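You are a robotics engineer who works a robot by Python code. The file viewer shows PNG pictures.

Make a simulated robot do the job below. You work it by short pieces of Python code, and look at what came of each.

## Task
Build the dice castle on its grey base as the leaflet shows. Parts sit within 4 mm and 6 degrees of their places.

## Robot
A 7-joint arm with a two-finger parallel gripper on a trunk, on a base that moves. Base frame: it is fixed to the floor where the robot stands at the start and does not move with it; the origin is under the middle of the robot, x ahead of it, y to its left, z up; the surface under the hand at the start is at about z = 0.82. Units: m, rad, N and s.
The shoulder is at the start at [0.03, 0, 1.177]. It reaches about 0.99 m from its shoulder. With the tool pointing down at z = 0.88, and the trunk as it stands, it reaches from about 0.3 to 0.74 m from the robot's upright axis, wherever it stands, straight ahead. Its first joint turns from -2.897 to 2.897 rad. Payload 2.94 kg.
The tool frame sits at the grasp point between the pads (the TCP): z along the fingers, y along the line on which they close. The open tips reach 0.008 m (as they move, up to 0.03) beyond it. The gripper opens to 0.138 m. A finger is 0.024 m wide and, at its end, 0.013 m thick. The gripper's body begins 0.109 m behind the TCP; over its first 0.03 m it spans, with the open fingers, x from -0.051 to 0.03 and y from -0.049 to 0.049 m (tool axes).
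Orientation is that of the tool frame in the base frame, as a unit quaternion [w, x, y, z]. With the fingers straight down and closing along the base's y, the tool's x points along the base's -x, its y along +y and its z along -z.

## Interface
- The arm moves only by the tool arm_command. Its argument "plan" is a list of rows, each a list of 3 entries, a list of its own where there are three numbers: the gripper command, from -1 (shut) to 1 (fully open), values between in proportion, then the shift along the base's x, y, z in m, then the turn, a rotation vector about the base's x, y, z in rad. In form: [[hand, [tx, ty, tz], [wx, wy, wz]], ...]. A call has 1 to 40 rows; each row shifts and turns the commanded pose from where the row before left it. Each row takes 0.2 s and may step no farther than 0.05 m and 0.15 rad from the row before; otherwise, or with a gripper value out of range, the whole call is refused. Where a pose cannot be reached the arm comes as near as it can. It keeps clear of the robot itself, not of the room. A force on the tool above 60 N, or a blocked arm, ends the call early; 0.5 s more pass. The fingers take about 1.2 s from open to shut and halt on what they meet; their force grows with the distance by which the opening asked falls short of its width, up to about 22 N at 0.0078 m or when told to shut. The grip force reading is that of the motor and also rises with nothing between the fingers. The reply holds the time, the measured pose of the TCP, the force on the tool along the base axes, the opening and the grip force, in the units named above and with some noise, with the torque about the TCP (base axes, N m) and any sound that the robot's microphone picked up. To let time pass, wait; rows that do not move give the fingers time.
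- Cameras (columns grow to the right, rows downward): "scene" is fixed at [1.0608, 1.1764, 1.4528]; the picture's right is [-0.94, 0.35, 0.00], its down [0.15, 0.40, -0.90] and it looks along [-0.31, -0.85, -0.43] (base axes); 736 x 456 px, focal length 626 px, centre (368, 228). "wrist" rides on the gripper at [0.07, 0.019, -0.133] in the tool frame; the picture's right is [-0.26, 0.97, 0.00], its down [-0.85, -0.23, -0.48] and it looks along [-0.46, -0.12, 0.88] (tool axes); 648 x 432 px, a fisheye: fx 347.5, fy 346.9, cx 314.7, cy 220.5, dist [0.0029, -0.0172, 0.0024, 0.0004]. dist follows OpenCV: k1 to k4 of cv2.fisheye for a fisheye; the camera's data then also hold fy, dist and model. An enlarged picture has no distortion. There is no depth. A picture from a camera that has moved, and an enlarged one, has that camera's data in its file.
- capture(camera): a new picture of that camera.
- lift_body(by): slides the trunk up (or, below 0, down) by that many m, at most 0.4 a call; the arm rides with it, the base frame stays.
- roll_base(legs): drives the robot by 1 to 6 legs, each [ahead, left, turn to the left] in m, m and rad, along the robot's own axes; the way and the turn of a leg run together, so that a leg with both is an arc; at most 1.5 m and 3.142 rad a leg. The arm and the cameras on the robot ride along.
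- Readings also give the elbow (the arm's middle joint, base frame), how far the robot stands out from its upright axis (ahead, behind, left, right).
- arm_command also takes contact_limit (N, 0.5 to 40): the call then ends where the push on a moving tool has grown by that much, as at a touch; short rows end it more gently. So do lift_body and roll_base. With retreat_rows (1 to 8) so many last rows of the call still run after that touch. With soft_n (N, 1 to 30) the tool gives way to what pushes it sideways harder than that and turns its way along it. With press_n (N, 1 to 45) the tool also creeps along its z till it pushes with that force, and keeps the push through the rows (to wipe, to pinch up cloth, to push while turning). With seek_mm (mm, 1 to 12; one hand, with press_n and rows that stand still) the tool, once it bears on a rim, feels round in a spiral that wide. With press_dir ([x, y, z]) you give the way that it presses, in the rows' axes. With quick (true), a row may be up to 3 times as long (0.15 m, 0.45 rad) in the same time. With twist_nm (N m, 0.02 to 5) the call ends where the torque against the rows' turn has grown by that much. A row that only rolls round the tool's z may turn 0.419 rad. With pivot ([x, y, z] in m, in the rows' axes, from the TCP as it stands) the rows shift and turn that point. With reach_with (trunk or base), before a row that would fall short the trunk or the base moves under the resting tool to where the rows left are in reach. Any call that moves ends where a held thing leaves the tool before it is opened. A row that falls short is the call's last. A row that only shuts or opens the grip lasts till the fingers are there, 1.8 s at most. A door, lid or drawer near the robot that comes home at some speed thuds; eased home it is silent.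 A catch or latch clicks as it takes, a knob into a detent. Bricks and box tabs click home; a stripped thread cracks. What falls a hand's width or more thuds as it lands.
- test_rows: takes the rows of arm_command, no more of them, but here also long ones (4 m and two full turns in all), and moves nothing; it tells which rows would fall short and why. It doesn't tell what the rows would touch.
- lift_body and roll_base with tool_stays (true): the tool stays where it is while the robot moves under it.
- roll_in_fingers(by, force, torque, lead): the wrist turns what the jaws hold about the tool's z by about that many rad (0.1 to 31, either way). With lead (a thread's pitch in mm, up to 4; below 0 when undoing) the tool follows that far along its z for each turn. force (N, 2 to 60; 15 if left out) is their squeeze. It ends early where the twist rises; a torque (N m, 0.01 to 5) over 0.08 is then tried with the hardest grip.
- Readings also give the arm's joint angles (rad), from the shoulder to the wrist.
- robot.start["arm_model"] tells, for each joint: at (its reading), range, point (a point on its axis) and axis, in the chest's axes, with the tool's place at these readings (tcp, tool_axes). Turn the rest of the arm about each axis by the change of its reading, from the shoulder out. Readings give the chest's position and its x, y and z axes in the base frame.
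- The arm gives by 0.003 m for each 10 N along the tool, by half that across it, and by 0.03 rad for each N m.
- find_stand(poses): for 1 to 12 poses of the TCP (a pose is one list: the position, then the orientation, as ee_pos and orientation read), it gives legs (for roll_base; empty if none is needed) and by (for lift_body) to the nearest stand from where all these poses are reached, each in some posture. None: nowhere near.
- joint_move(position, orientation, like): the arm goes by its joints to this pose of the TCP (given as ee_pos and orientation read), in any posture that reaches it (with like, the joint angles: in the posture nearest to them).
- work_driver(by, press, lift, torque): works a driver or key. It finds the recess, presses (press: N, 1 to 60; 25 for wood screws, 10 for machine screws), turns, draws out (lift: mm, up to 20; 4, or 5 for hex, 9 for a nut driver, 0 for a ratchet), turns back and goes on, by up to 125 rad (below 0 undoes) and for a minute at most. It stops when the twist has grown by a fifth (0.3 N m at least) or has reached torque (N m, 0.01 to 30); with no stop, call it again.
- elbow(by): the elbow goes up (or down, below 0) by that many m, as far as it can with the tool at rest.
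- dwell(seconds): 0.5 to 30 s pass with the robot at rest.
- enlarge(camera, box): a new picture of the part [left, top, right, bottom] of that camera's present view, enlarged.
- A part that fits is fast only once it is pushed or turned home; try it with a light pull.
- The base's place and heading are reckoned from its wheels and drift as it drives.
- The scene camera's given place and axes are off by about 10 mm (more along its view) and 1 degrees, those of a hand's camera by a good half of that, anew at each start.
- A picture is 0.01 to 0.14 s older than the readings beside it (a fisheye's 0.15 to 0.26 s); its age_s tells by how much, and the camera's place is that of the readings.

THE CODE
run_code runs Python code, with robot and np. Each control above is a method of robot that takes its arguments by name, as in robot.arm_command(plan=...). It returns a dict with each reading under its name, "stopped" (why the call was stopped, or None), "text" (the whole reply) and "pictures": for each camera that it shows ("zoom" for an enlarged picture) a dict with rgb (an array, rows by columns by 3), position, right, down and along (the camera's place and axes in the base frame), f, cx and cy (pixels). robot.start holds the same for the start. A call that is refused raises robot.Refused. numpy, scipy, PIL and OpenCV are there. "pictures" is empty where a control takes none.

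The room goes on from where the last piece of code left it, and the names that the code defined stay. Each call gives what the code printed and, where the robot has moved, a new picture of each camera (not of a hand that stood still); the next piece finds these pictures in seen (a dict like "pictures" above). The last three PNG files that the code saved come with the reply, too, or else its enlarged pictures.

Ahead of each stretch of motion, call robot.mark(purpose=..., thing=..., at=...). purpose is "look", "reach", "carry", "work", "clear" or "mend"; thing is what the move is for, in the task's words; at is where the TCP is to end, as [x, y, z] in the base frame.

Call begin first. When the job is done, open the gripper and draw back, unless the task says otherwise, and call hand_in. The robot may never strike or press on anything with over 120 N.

Request:
begin()

```text
The code runs in /workdir/runs/start0.
t: 0.0
ee_pos: [0.4314, 0.0246, 1.0798]
orientation: [0.0, -0.001, 1.0, 0.0]
contact_force: [-0.4, 0.4, -0.7]
wrist_torque: [-0.02, 0.0, -0.01]
opening: 0.1378
grasp_force: 0.0
joint angles: [0.007, 0.178, 0.077, 2.011, -0.016, 0.955, 0.077]
elbow: [0.1266, -0.0003, 1.5257]
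trunk travel left (down, up): [-0.398, 0.056]
robot x, y, heading: [0.0018, 0.0012, 0.004]
stands out: [0.483, 0.283, 0.283, 0.283]
chest position: [0.0016, -0.0, 1.178]
chest axes: [[1.0, 0.0, 0.0], [0.0, 1.0, 0.0], [0.0, 0.0, 1.0]]
at 0 s; pictures: scene, wrist
```

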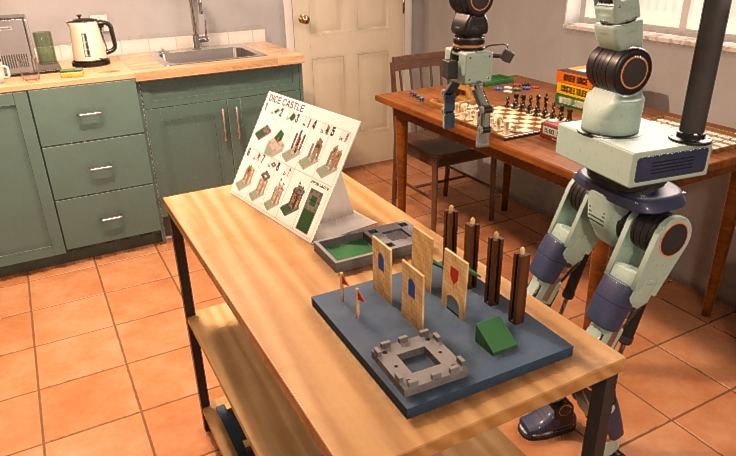

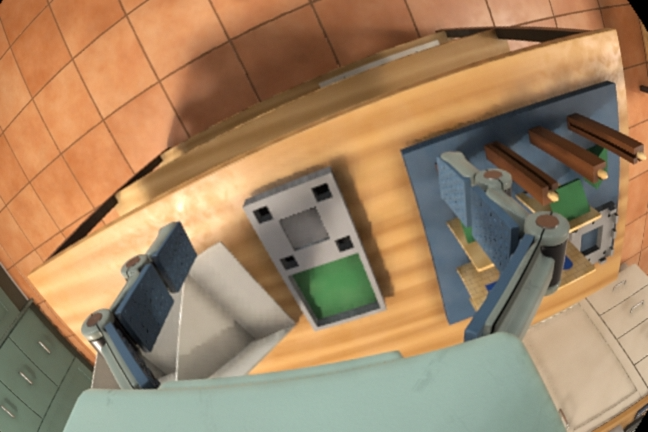

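```python
import numpy as np, cv2
from PIL import Image
print(robot.start.keys())
print(robot.start['arm_model'])
for k,v in robot.start['pictures'].items():
    print(k,{a:b for a,b in v.items() if a!='rgb'})
r=robot.enlarge(camera='scene',box=[225,80,385,250])
z=r['pictures']['zoom']; print(z['rgb'].shape,{a:b for a,b in z.items() if a!='rgb'})
Image.fromarray(z['rgb']).save('leaf.png')
r=robot.enlarge(camera='scene',box=[300,190,590,425])
z=r['pictures']['zoom']; print(z['rgb'].shape,{a:b for a,b in z.items() if a!='rgb'})
Image.fromarray(z['rgb']).save('tray.png')
```

```text
dict_keys(['stopped', 'text', 't', 'ee_pos', 'orientation', 'contact_force', 'wrist_torque', 'opening', 'grasp_force', 'joint angles', 'elbow', 'trunk travel left (down, up)', 'robot x, y, heading', 'stands out', 'chest position', 'chest axes', 'pictures', 'arm_model'])
{'at': [0.0075, 0.1782, 0.07645, 2.00992, -0.01658, 0.954, 0.07732], 'range': [[-2.86234, 2.86234], [-1.46608, 2.05949], [-2.56563, 2.56563], [0.03491, 2.56563], [-2.86234, 2.86234], [-2.00713, 2.00713], [-3.00197, 3.00197]], 'point': [[0.03, 0.0, -0.14], [0.03, 0.0, 0.0], [0.0491, -0.0001, 0.1063], [0.1274, 0.0019, 0.3483], [0.2382, 0.0099, 0.3114], [0.4318, 0.0249, 0.1737], [0.4318, 0.0249, 0.1037]], 'axis': [[0.0, 0.0, -1.0], [0.0075, 1.0, 0.0], [0.1772, -0.0013, 0.9842], [-0.0676, 0.9976, 0.0135], [0.8133, 0.063, -0.5784], [-0.0772, 0.997, 0.0], [-0.0001, 0.0, -1.0]], 'slides': [False, False, False, False, False, False, False], 'tcp': [0.4318, 0.0249, -0.0983], 'tool_axes': [[-1.0, 0.0001, 0.0001], [0.0001, 1.0, 0.0], [-0.0001, 0.0, -1.0]]}
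scene {'position': array([1.0608, 1.1764, 1.4528]), 'right': array([-0.938 ,  0.3467,  0.    ]), 'down': array([ 0.1479,  0.4003, -0.9044]), 'along': array([-0.3135, -0.8483, -0.4267]), 'f': 626.4, 'cx': 368.0, 'cy': 228.0, 'age_s': 0.032}
wrist {'position': array([0.3625, 0.046 , 1.212 ]), 'right': array([2.631e-01, 9.648e-01, 9.000e-04]), 'down': array([ 0.8483, -0.2319,  0.4762]), 'along': array([ 0.4596, -0.1246, -0.8793]), 'f': 347.5, 'cx': 314.7, 'cy': 220.5, 'fy': 346.9, 'dist': array([ 0.0029, -0.0172,  0.0024,  0.0004]), 'model': 'fisheye', 'age_s': 0.239}
(456, 736, 3) {'position': array([1.0608, 1.1764, 1.4528]), 'right': array([-0.938 ,  0.3467,  0.    ]), 'down': array([ 0.1479,  0.4003, -0.9044]), 'along': array([-0.3135, -0.8483, -0.4267]), 'f': 1680.3, 'cx': 537.0, 'cy': 397.0, 'age_s': 0.032}
(456, 736, 3) {'position': array([1.0608, 1.1764, 1.4528]), 'right': array([-0.938 ,  0.3467,  0.    ]), 'down': array([ 0.1479,  0.4003, -0.9044]), 'along': array([-0.3135, -0.8483, -0.4267]), 'f': 1215.5, 'cx': 218.6, 'cy': 73.7, 'age_s': 0.032}
at 0 s; pictures: leaf.png, tray.png
```

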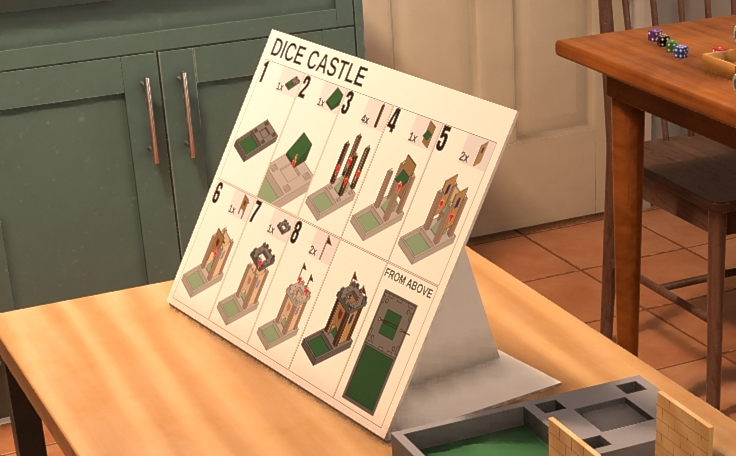

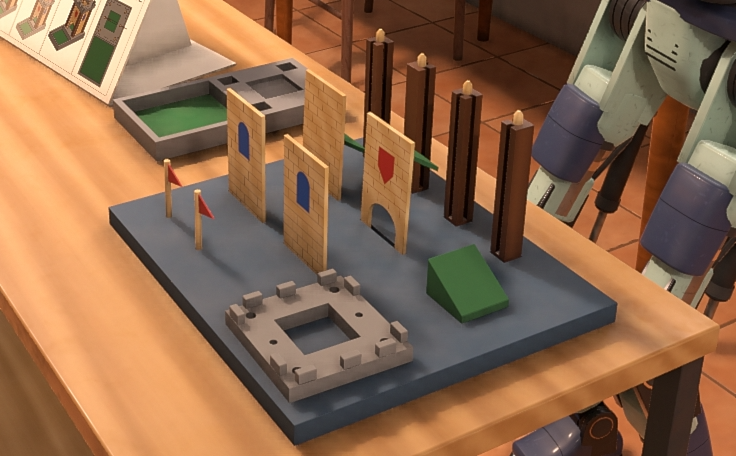

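```python
def zoom(cam,box,name=None):
    r=robot.enlarge(camera=cam,box=[int(b) for b in box])
    z=r['pictures']['zoom']
    if name: Image.fromarray(z['rgb']).save(name)
    return z
z1=zoom('scene',[245,98,315,160],'l1.png');print(z1['f'])
z2=zoom('scene',[285,105,355,185],'l2.png');print(z2['f'])
z3=zoom('scene',[228,142,300,215],'l3.png');print(z3['f'])
```

```text
4607.3
3570.6
3913.0
at 0 s; pictures: l1.png, l2.png, l3.png
```

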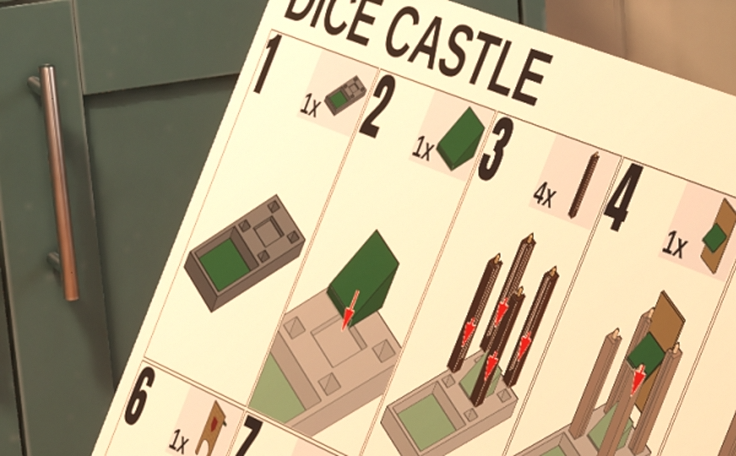

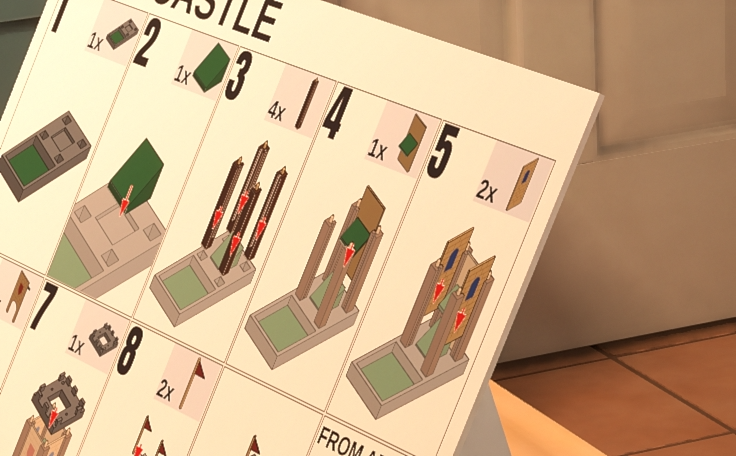

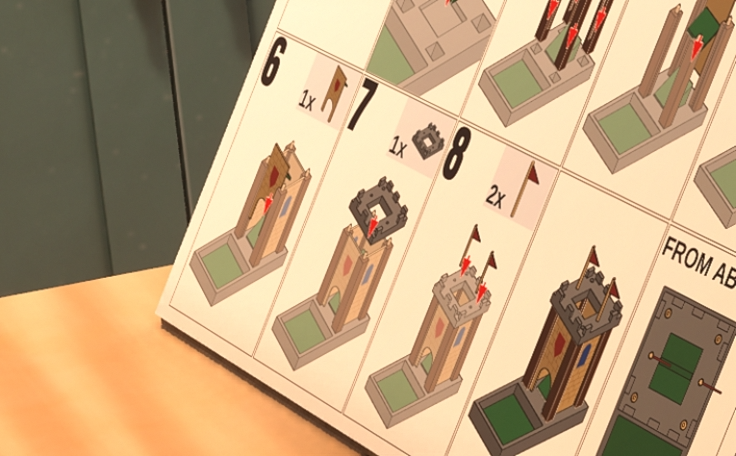

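```python
S0=robot.start['pictures']['scene']
def mosaic(cam,box,scale=6,f0=626.4,c0=(368,228)):
    # returns image where pixel = (scene px - box origin)*scale
    W=int((box[2]-box[0])*scale);H=int((box[3]-box[1])*scale)
    acc=np.zeros((H,W,3));wt=np.zeros((H,W,1))
    tw=736/scale;th=456/scale
    xs=np.arange(box[0],box[2],tw*0.85);ys=np.arange(box[1],box[3],th*0.85)
    for x in xs:
        for y in ys:
            x=min(x,736-tw);y=min(y,456-th)
            z=zoom(cam,[x,y,x+tw,y+th])
            s=scale*f0/z['f']
            M=np.array([[s,0,-z['cx']*s+(c0[0]-box[0])*scale],[0,s,-z['cy']*s+(c0[1]-box[1])*scale]])
            im=cv2.warpAffine(z['rgb'].astype(np.float32),M,(W,H),flags=cv2.INTER_CUBIC)
            m=np.zeros((456,736),np.float32);m[3:-3,3:-3]=1
            m=cv2.warpAffine(m,M,(W,H))[...,None]
            acc+=im*m;wt+=m
    return np.clip(acc/np.maximum(wt,1e-6),0,255).astype(np.uint8)
LB=[225,82,370,248]
L=mosaic('scene',LB)
# corners from leaf.png  (f=1680.3,cx=537,cy=397)
c=np.array([[272,29],[517,111],[386,438],[168,302]],float)
c=(c-[537,397])/1680.3*626.4+[368,228]
c=(c-LB[:2])*6
Hm=cv2.getPerspectiveTransform(c.astype(np.float32),np.array([[0,0],[2100,0],[2100,1480],[0,1480]],np.float32))
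R=cv2.warpPerspective(L,Hm,(2100,1480),flags=cv2.INTER_CUBIC)
Image.fromarray(R[150:830]).save('r1.png');Image.fromarray(R[800:]).save('r2.png')
```

```text
at 0 s; pictures: none, as the robot has not moved
```

View /workdir/runs/start0/r1.png

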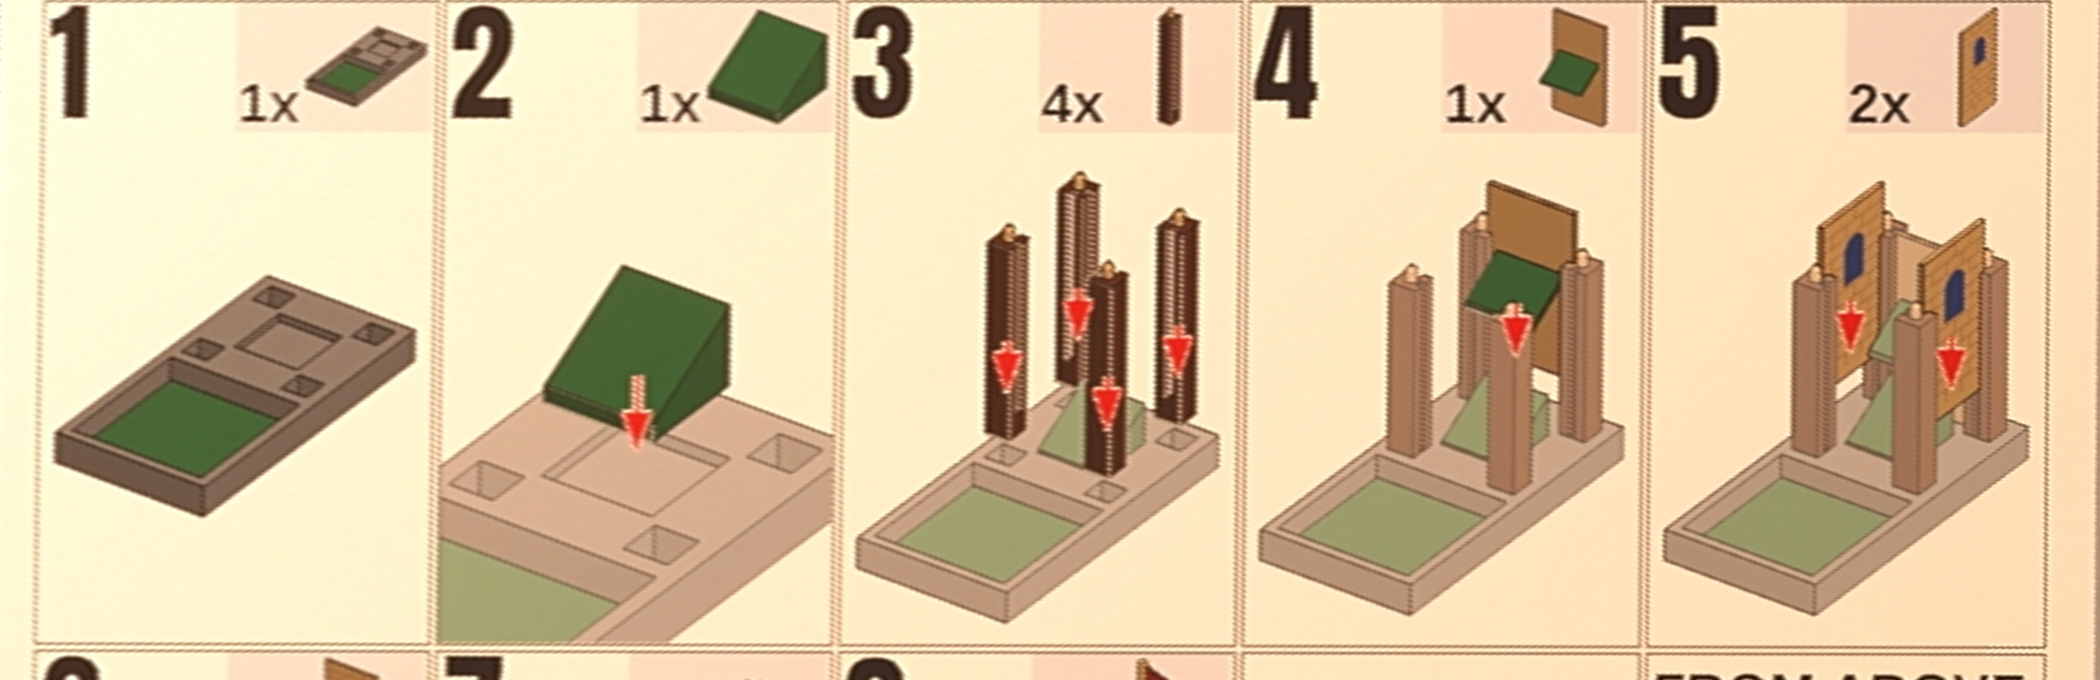

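View /workdir/runs/start0/r2.png

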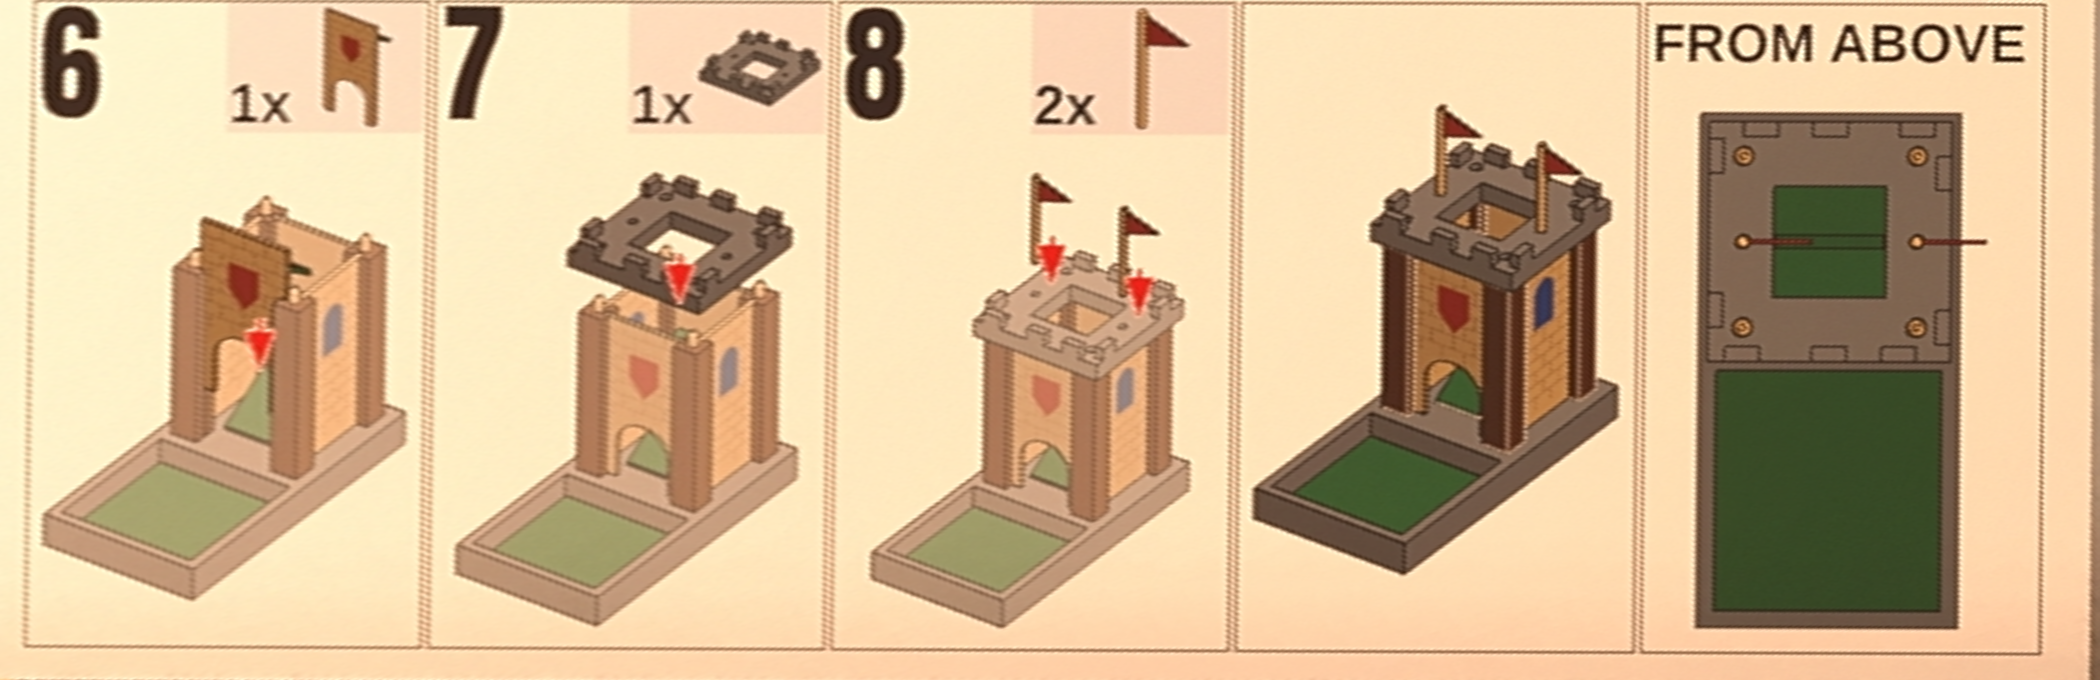

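```python
TB=[300,195,585,425]
T=mosaic('scene',TB)
Image.fromarray(T).save('T.png')
zb=zoom('wrist',[230,150,400,340],'wb.png');print({a:b for a,b in zb.items() if a!='rgb'})
zt=zoom('wrist',[400,70,648,330],'wt.png');print({a:b for a,b in zt.items() if a!='rgb'})
```

```text
{'position': array([0.3625, 0.046 , 1.212 ]), 'right': array([2.631e-01, 9.648e-01, 9.000e-04]), 'down': array([ 0.8483, -0.2319,  0.4762]), 'along': array([ 0.4596, -0.1246, -0.8793]), 'f': 1123.5, 'cx': 322.6, 'cy': 236.2, 'age_s': 0.239}
{'position': array([0.3625, 0.046 , 1.212 ]), 'right': array([2.631e-01, 9.648e-01, 9.000e-04]), 'down': array([ 0.8483, -0.2319,  0.4762]), 'along': array([ 0.4596, -0.1246, -0.8793]), 'f': 460.1, 'cx': -115.5, 'cy': 378.6, 'age_s': 0.239}
at 0 s; pictures: T.png, wb.png, wt.png
```

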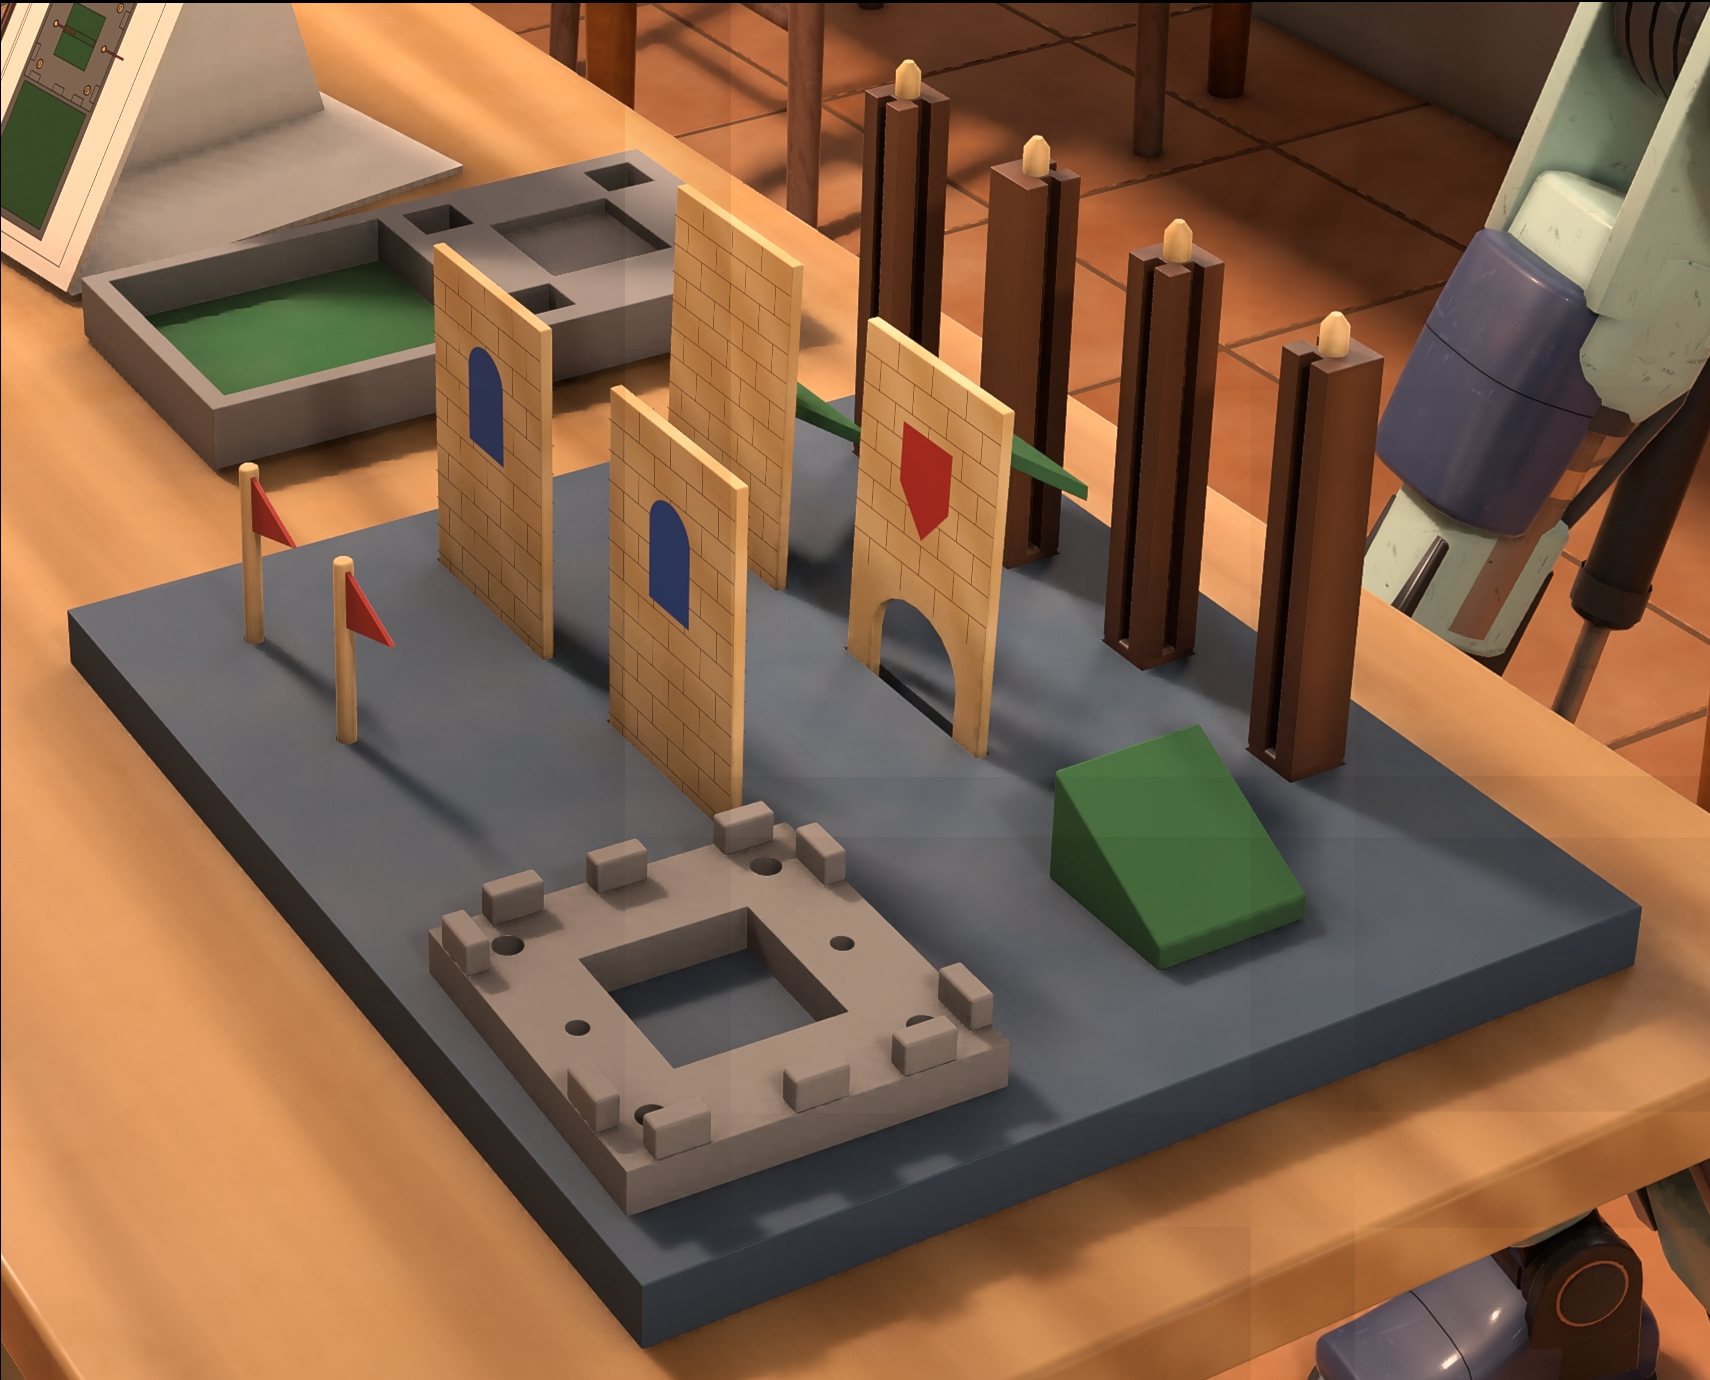

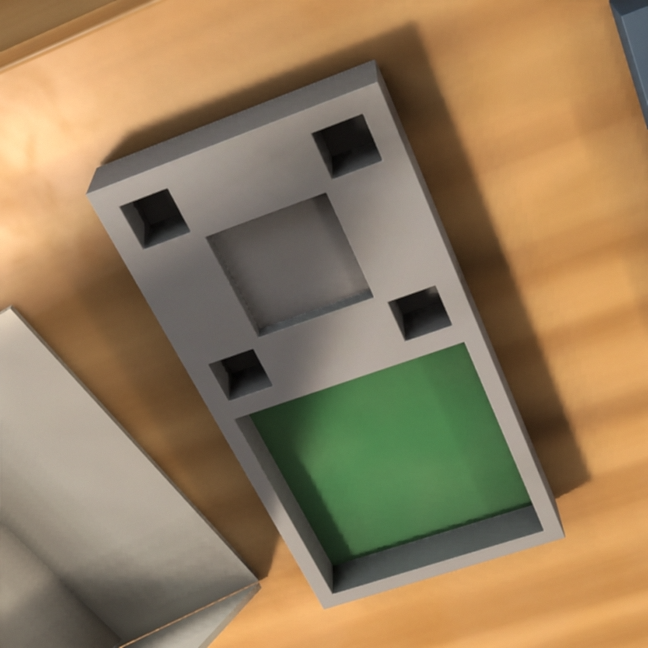

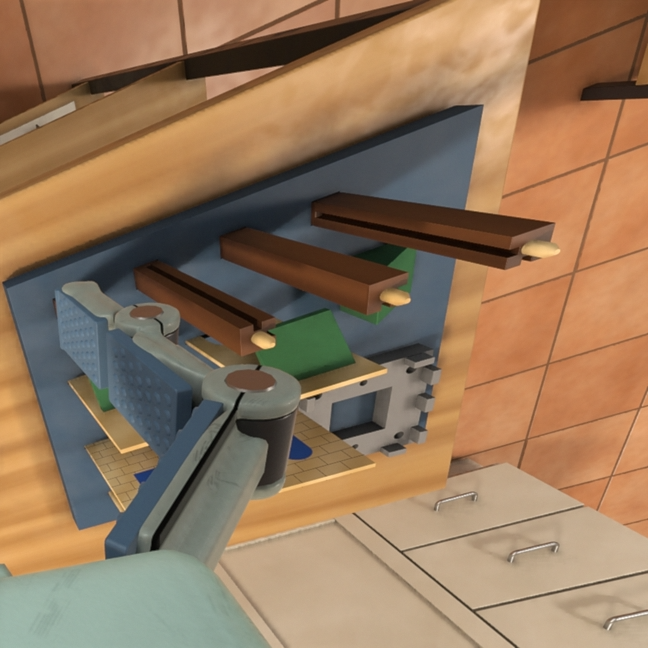

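View /workdir/runs/start0/T.png

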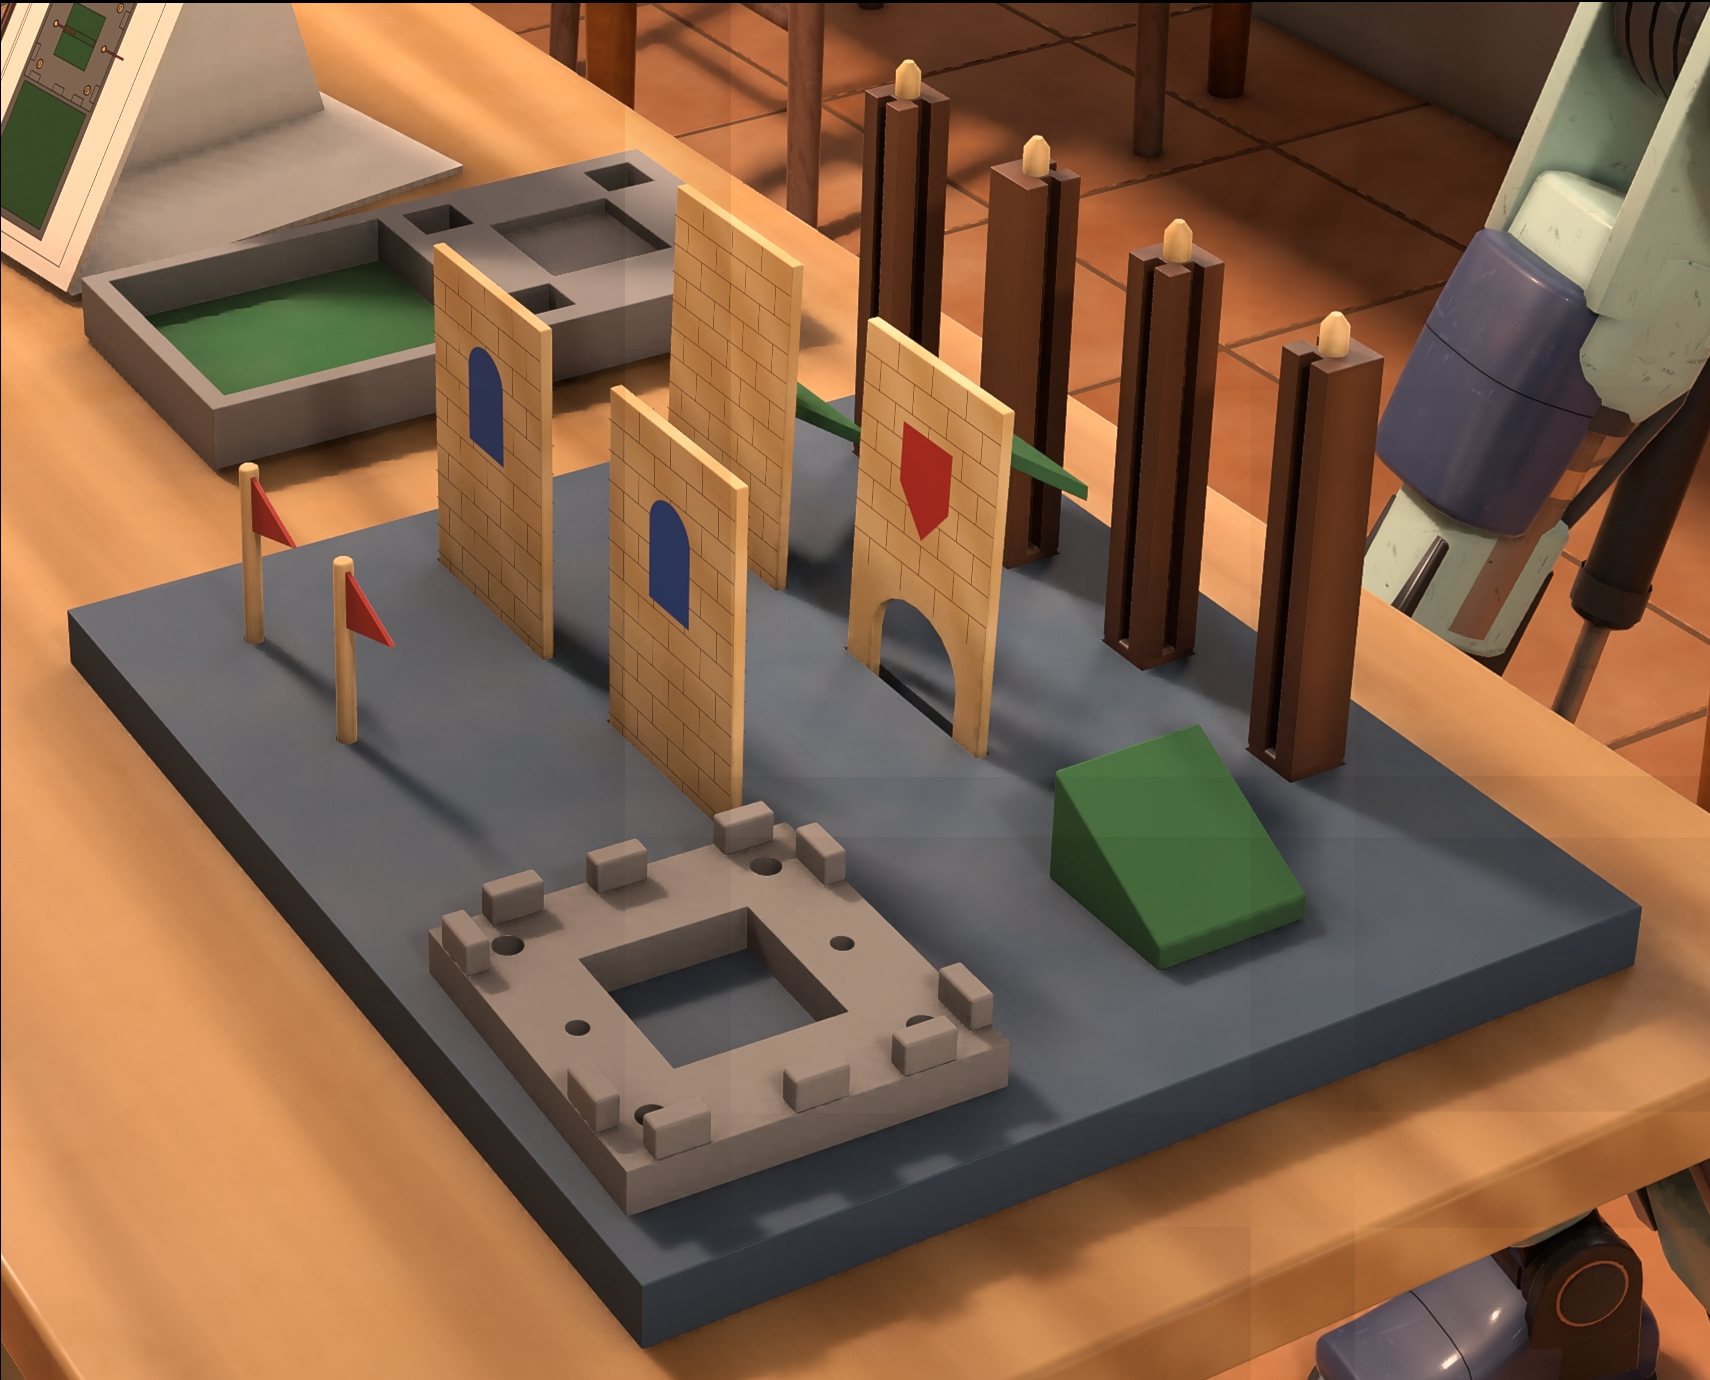

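```python
from scipy.spatial.transform import Rotation as Rot
np.set_printoptions(precision=4,suppress=True,linewidth=150)
def ray(c,u,v):
    d=c['right']*(u-c['cx'])/c['f']+c['down']*(v-c['cy'])/c['f']+c['along']
    return np.array(c['position']),d/np.linalg.norm(d)
def onz(c,u,v,z):
    p,d=ray(c,u,v);return p+d*(z-p[2])/d[2]
def tri(*obs):
    A=np.zeros((3,3));b=np.zeros(3);rs=[]
    for c,u,v in obs:
        p,d=ray(c,u,v);M=np.eye(3)-np.outer(d,d);A+=M;b+=M@p;rs.append((p,M))
    x=np.linalg.solve(A,b);return x,[round(1000*np.linalg.norm(M@(x-p)),1) for p,M in rs]
cT=dict(S0);cT.update(rgb=T,f=626.4*6,cx=(368-TB[0])*6,cy=(228-TB[1])*6)
for a,b in [((87,193),(637,150)),((325,607),(83,276)),((564,537),(215,409)),((206,237),(607,199)),((259,335),(492,225)),((235,419),(378,220))]:
    print(tri((zb,*a),(cT,*b)))
print('pins')
for a,b in [((560,250),(1336,312)),((410,298),(1179,219)),((275,342),(1037,136))]:
    print(tri((zt,*a),(cT,*b)))
print('tray')
for a,b in [((483,105),(1641,907)),((78,530),(68,611))]:
    print(tri((zt,*a),(cT,*b)))
for n,p in dict(t1=(68,611),t2=(643,1286),t3=(1641,907),r1=(1051,878),r2=(1162,970),r3=(1305,918),p4=(1293,781),p3=(1143,669),f1=(254,641),f2=(346,741),w1=(545,659),w1b=(439,562),g=(979,757),gb=(848,650),c1=(629,1215),c2=(1007,1085),c3=(430,972)).items():
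    print(n,onz(cT,*p,0.84))
```

```text
(array([ 0.5089, -0.0797,  0.8346]), [np.float64(11.1), np.float64(11.1)])
(array([ 0.7423, -0.0532,  0.8311]), [np.float64(8.5), np.float64(8.5)])
(array([0.7285, 0.0613, 0.8302]), [np.float64(9.6), np.float64(9.6)])
(array([ 0.5379, -0.0429,  0.8342]), [np.float64(11.5), np.float64(11.5)])
(array([ 0.5868, -0.0372,  0.8336]), [np.float64(10.4), np.float64(10.4)])
(array([ 0.6248, -0.0592,  0.8327]), [np.float64(10.3), np.float64(10.3)])
pins
(array([0.4992, 0.3776, 0.971 ]), [np.float64(11.3), np.float64(11.3)])
(array([0.5068, 0.3069, 0.9712]), [np.float64(10.7), np.float64(10.7)])
(array([0.5149, 0.2374, 0.9716]), [np.float64(9.9), np.float64(9.9)])
tray
(array([0.4516, 0.4807, 0.824 ]), [np.float64(13.7), np.float64(13.7)])
(array([0.8095, 0.1601, 0.8215]), [np.float64(9.3), np.float64(9.3)])
t1 [0.8134 0.203  0.84  ]
t2 [0.7677 0.5438 0.84  ]
t3 [0.4521 0.5003 0.84  ]
r1 [0.5966 0.4326 0.84  ]
r2 [0.5892 0.4795 0.84  ]
r3 [0.5409 0.4728 0.84  ]
p4 [0.508  0.4149 0.84  ]
p3 [0.5179 0.3477 0.84  ]
f1 [0.7648 0.2395 0.84  ]
f2 [0.7566 0.301  0.84  ]
w1 [0.6852 0.2799 0.84  ]
w1b [0.6951 0.2152 0.84  ]
g [0.5869 0.3727 0.84  ]
gb [0.5967 0.3071 0.84  ]
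c1 [0.7609 0.5196 0.84  ]
c2 [0.651  0.5077 0.84  ]
c3 [0.7723 0.4128 0.84  ]
at 0 s; pictures: none, as the robot has not moved
```

```python
for i in range(4):
    r=robot.capture(camera='wrist')
    w=r['pictures']['wrist']
    print([k for k in r.keys()] if i==0 else '', r['text'] if i==0 else '')
    print(w['position'],w['right'],w['down'],w['along'],w['age_s'])
import os
print(os.listdir('.'))
print([m for m in dir(robot) if not m.startswith('_')])
g=zoom('scene',[420,30,530,155],'g.png');print({a:b for a,b in g.items() if a!='rgb'})
```

```text
['stopped', 'text', 'taken', 'pictures'] taken
[0.3625 0.046  1.212 ] [0.2631 0.9648 0.0009] [ 0.8483 -0.2319  0.4762] [ 0.4596 -0.1246 -0.8793] 0.239
 
[0.3625 0.046  1.212 ] [0.2631 0.9648 0.0009] [ 0.8483 -0.2319  0.4762] [ 0.4596 -0.1246 -0.8793] 0.239
 
[0.3625 0.046  1.212 ] [0.2631 0.9648 0.0009] [ 0.8483 -0.2319  0.4762] [ 0.4596 -0.1246 -0.8793] 0.239
 
[0.3625 0.046  1.212 ] [0.2631 0.9648 0.0009] [ 0.8483 -0.2319  0.4762] [ 0.4596 -0.1246 -0.8793] 0.239
['l1.png', 'wb.png', 'T.png', 'now.json', '.link', 'r1.png', 'tray.png', 'leaf.png', 'l2.png', '.new', 'l3.png', '.mark', '.shown', 'wt.png', 'printed.txt', 'r2.png', 'pics']
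['Refused', 'start']
{'position': array([1.0608, 1.1764, 1.4528]), 'right': array([-0.938 ,  0.3467,  0.    ]), 'down': array([ 0.1479,  0.4003, -0.9044]), 'along': array([-0.3135, -0.8483, -0.4267]), 'f': 2285.2, 'cx': -22.3, 'cy': 722.3, 'age_s': 0.032}
at 0 s; pictures: g.png
```

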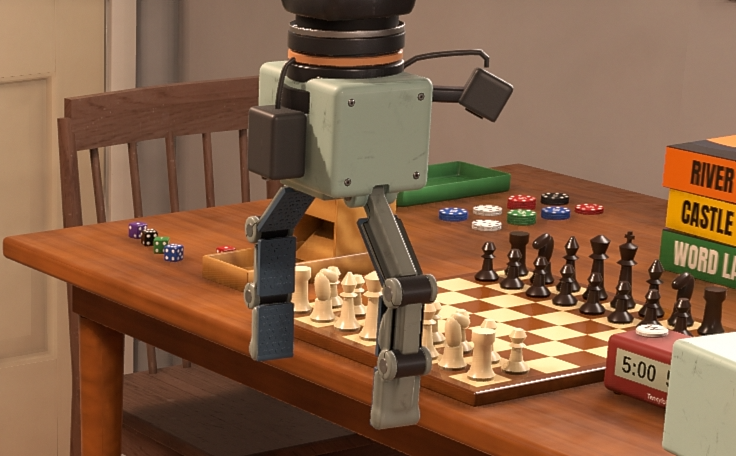

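```python
def proj(c,P):
    P=np.atleast_2d(P)-c['position']
    z=P@c['along'];return np.stack([c['cx']+c['f']*(P@c['right'])/z,c['cy']+c['f']*(P@c['down'])/z],-1)
tcp=np.array([0.4318,0.0249,1.0797])
print(proj(g,[tcp+[0.012,-0.069,-0.008],tcp+[-0.012,-0.069,-0.008],tcp+[0.012,0.082,-0.008],tcp+[-0.012,0.082,-0.008]]))
for p in [(163,198),(626,359),(340,172),(327,455)]:
    print(onz(S0,*p,0.82),onz(S0,*p,0.80))
W0=robot.start['pictures']['wrist']
def fray(c,u,v):
    K=np.array([[c['f'],0,c['cx']],[0,c['fy'],c['cy']],[0,0,1]])
    x,y=cv2.fisheye.undistortPoints(np.array([[[u,v]]],float),K,np.array(c['dist'],float))[0,0]
    d=c['right']*x+c['down']*y+c['along'];return c['position'],d/np.linalg.norm(d)
for p in [(28,275),(120,217),(324,110),(500,56),(617,30),(620,270)]:
    o,d=fray(W0,*p);print(p,o+d*(0.82-o[2])/d[2])
def Rtool(yaw):  # yaw in deg about base z; 0 = start orientation
    return Rot.from_euler('z',yaw,degrees=True)*Rot.from_matrix(np.diag([-1.,1,-1]))
def quat(R):
    q=R.as_quat();return [q[3],q[0],q[1],q[2]]
poses=[[0.71,0.45,0.87]+quat(Rtool(97)),[0.71,0.45,1.06]+quat(Rtool(97)),[0.765,0.22,0.9]+quat(Rtool(97)),[0.765,0.22,1.08]+quat(Rtool(97)),[0.52,-0.06,1.12]+quat(Rtool(7)),[0.6,-0.05,1.12]+quat(Rtool(-83)),[0.5,0.39,1.1]+quat(Rtool(7))]
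print(robot.find_stand(poses=[[float(x) for x in p] for p in poses])['text'])
```

```text
[[233.2522 336.0883]
 [268.6521 332.3671]
 [353.8636 406.2683]
 [392.1176 401.7565]]
[ 1.0383 -0.4427  0.82  ] [ 1.0376 -0.4939  0.8   ]
[0.3735 0.5375 0.82  ] [0.3517 0.5173 0.8   ]
[ 0.5397 -0.4696  0.82  ] [ 0.5232 -0.5216  0.8   ]
[0.8943 0.5675 0.82  ] [0.889  0.5483 0.8   ]
(28, 275) [ 0.537  -0.5776  0.82  ]
(120, 217) [ 0.4886 -0.2763  0.82  ]
(324, 110) [0.4333 0.0379 0.82  ]
(500, 56) [0.4102 0.2621 0.82  ]
(617, 30) [0.3818 0.4896 0.82  ]
(620, 270) [0.8408 0.5573 0.82  ]
legs: None
by: None
at 0 s; pictures: scene, wrist
```

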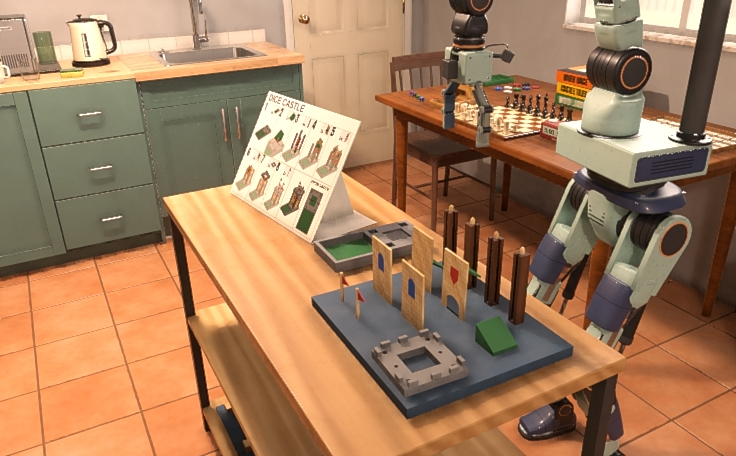

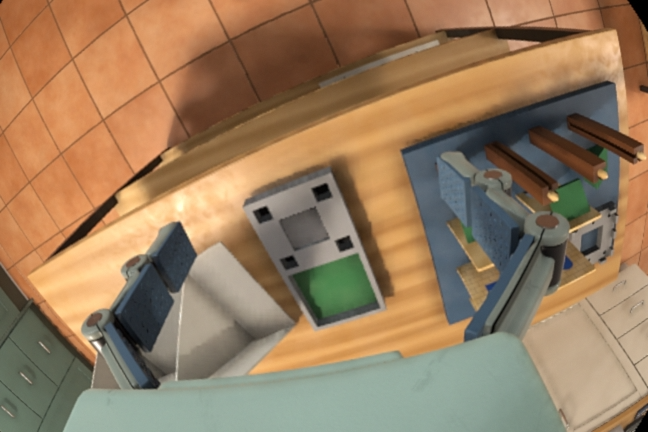

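```python
from scipy.optimize import least_squares
AM=robot.start['arm_model']
q0=np.array(AM['at']);PT=np.array(AM['point']);AX=np.array(AM['axis']);RG=np.array(AM['range'])
def fk(q):
    R=np.eye(3);t=np.zeros(3)
    for i in range(7):
        Ri=Rot.from_rotvec(AX[i]/np.linalg.norm(AX[i])*(q[i]-q0[i])).as_matrix()
        t=t+R@(PT[i]-Ri@PT[i]);R=R@Ri
    return R@np.array(AM['tcp'])+t,R@np.array(AM['tool_axes']).T
def ik(p,R,chest=(0,0,1.178),head=0,qi=None):
    Rz=Rot.from_euler('z',head).as_matrix()
    pl=Rz.T@(np.array(p)-chest);Rl=Rz.T@R.as_matrix()
    qi=q0 if qi is None else qi
    def res(q):
        a,B=fk(q);return np.r_[a-pl,0.3*Rot.from_matrix(B@Rl.T).as_rotvec(),1e-3*q[2]]
    s=least_squares(res,qi,bounds=(RG[:,0],RG[:,1]));return s.x,np.linalg.norm(s.fun[:6])
print(np.linalg.norm(PT[3]-PT[1]),np.linalg.norm(PT[5]-PT[3]))
for st in [(0.06,0.2,1.178),(0.09,0.2,1.178)]:
  for p in poses:
    q,e=ik(p[:3],Rot.from_quat(p[4:]+p[3:4]),st,0.0);print(st,p[:3],q,round(e,4))
for p in poses:
    print(p[:3],robot.find_stand(poses=[[float(x) for x in p]])['text'].replace('\n',' '))
```

```text
0.3616673333327189 0.3516724612476786
(0.06, 0.2, 1.178) [0.71, 0.45, 0.87] [-0.3832  1.1825  0.      0.8971  0.0001  1.0619 -1.3098] 0.0
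(0.06, 0.2, 1.178) [0.71, 0.45, 1.06] [-0.3832  0.9759  0.      0.7475  0.0001  1.4181 -1.3098] 0.0
(0.06, 0.2, 1.178) [0.765, 0.22, 0.9] [-0.0296  1.1617  0.      0.8479  0.0001  1.1318 -1.6635] 0.0
(0.06, 0.2, 1.178) [0.765, 0.22, 1.08] [-0.0296  1.0148  0.      0.6162  0.0001  1.5104 -1.6635] 0.0
(0.06, 0.2, 1.178) [0.52, -0.06, 1.12] [ 0.5438  0.3864 -0.      1.5897  0.      1.1654 -0.6661] 0.0
(0.06, 0.2, 1.178) [0.6, -0.05, 1.12] [ 0.4557  0.5711 -0.      1.2985  0.      1.2718  0.9928] 0.0
(0.06, 0.2, 1.178) [0.5, 0.39, 1.1] [-0.434   0.275   0.      1.8125  0.      1.0539  0.3117] 0.0
(0.09, 0.2, 1.178) [0.71, 0.45, 0.87] [-0.4008  1.0872  0.      1.0955  0.0001  0.9587 -1.2923] 0.0
(0.09, 0.2, 1.178) [0.71, 0.45, 1.06] [-0.4008  0.8532  0.      0.9776  0.0001  1.3107 -1.2923] 0.0
(0.09, 0.2, 1.178) [0.765, 0.22, 0.9] [-0.031   1.0517  0.      1.0724  0.0001  1.0173 -1.6621] 0.0
(0.09, 0.2, 1.178) [0.765, 0.22, 1.08] [-0.031   0.8609  0.      0.9061  0.0001  1.3745 -1.6621] 0.0
(0.09, 0.2, 1.178) [0.52, -0.06, 1.12] [ 0.5764  0.3192 -0.      1.6884  0.      1.1339 -0.6987] 0.0
(0.09, 0.2, 1.178) [0.6, -0.05, 1.12] [ 0.4801  0.4928 -0.      1.4254  0.      1.2233  0.9684] 0.0
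(0.09, 0.2, 1.178) [0.5, 0.39, 1.1] [-0.4637  0.2068  0.      1.9062  0.      1.0285  0.3414] 0.0
[0.71, 0.45, 0.87] legs: [[0.075, 0.375, 0.0]] by: 0.0
[0.71, 0.45, 1.06] legs: [[0.075, 0.375, 0.0]] by: 0.0
[0.765, 0.22, 0.9] legs: [[0.15, 0.0, 0.0]] by: 0.0
[0.765, 0.22, 1.08] legs: [[0.15, 0.0, 0.0]] by: 0.0
[0.52, -0.06, 1.12] legs: [] by: 0.0
[0.6, -0.05, 1.12] legs: [[0.075, 0.0, 0.0]] by: 0.0
[0.5, 0.39, 1.1] legs: [[0.075, 0.075, 0.0]] by: 0.0
at 0 s; pictures: scene, wrist
```

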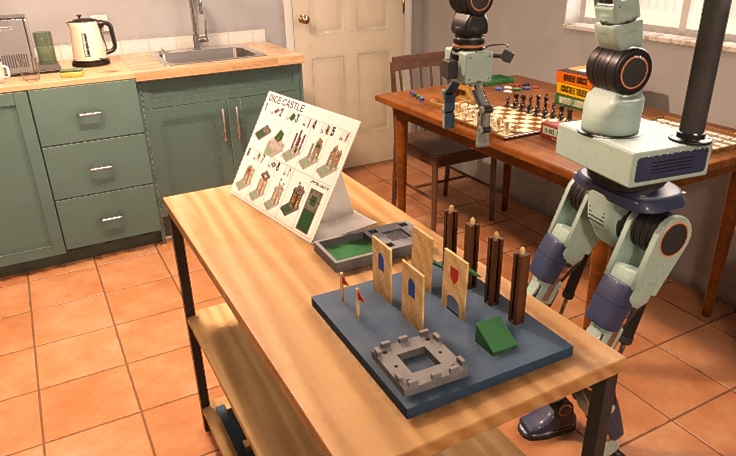

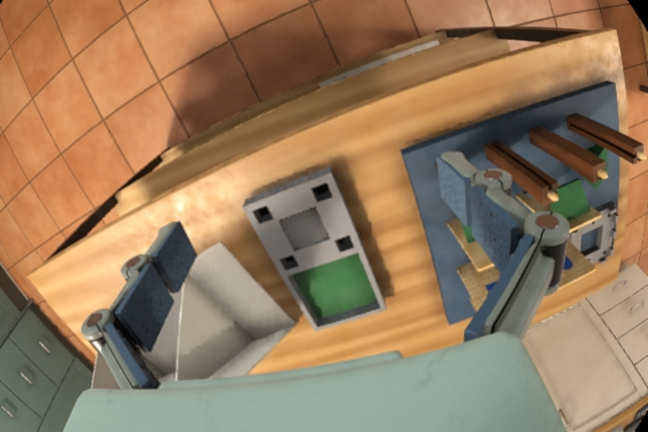

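```python
import time,pickle
KW=np.array([[347.5,0,314.7],[0,346.9,220.5],[0,0,1]]);DW=np.array([0.0029,-0.0172,0.0024,0.0004])
def n2pix(cam,x,y):
    if cam=='scene': return np.array([368+626.4*x,228+626.4*y])
    return cv2.fisheye.distortPoints(np.array([[[x,y]]],float),KW,DW)[0,0]
def blend(tiles,nb,f):
    W=int((nb[2]-nb[0])*f);H=int((nb[3]-nb[1])*f);cx=-nb[0]*f;cy=-nb[1]*f
    acc=np.zeros((H,W,3),np.float32);wt=np.zeros((H,W,1),np.float32)
    for z in tiles:
        s=f/z['f'];h,w=z['rgb'].shape[:2]
        M=np.array([[s,0,cx-(z['cx']-0.5)*s],[0,s,cy-(z['cy']-0.5)*s]])
        im=cv2.warpAffine(z['rgb'].astype(np.float32),M,(W,H),flags=cv2.INTER_CUBIC,borderMode=cv2.BORDER_REPLICATE)
        m=np.outer(np.clip((np.minimum(np.arange(h),h-1-np.arange(h))-1)/40,0,1),np.clip((np.minimum(np.arange(w),w-1-np.arange(w))-1)/40,0,1)).astype(np.float32)
        m=cv2.warpAffine(m,M,(W,H))[...,None]*np.float32((z['f']/f)**4)
        acc+=im*m;wt+=m
    c={k:tiles[0][k] for k in ('position','right','down','along')}
    c.update(rgb=np.clip(acc/np.maximum(wt,1e-9),0,255).astype(np.uint8),f=f,cx=cx,cy=cy);return c
def wmos(f=1200,nb=(-0.95,-0.68,0.95,0.45)):
    tiles=[]
    for x in range(30,520,110):
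        for y in (0,115,230):
            tiles.append(zoom('wrist',[x,y,x+140,y+140]))
    return blend(tiles,nb,f)
def smos(box=(300,120,590,425)):
    tiles=[];tw=122;th=76
    nx=int(np.ceil((box[2]-box[0]-tw)/(tw*0.85)))+1;ny=int(np.ceil((box[3]-box[1]-th)/(th*0.82)))+1
    for x in np.linspace(box[0],box[2]-tw,max(nx,1)):
        for y in np.linspace(box[1],box[3]-th,max(ny,1)):
            tiles.append(zoom('scene',[int(x),int(y),int(x)+tw,int(y)+th]))
    return blend(tiles,((box[0]-368)/626.4,(box[1]-228)/626.4,(box[2]-368)/626.4,(box[3]-228)/626.4),626.4*6)
V={}
def snap(name,r,scene=True,wrist=True,sbox=(300,120,590,425)):
    v=dict(r={k:x for k,x in r.items() if k not in('pictures','arm_model')})
    if wrist: v['w']=wmos()
    if scene: v['s']=smos(sbox)
    V[name]=v;return v
t0=time.time()
v=snap('start',robot.start,sbox=(300,40,590,425));print(time.time()-t0,v['w']['rgb'].shape,v['s']['rgb'].shape)
def save(im,name,mx=1400):
    h,w=im.shape[:2];s=min(1,mx/max(h,w))
    if s<1: im=cv2.resize(im,None,fx=s,fy=s,interpolation=cv2.INTER_AREA)
    Image.fromarray(im).save(name);return s
print(save(v['w']['rgb'],'a.png',1140))
```

```text
39.46349263191223 (1356, 2280, 3) (2310, 1739, 3)
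0.5
at 0 s; pictures: a.png
```

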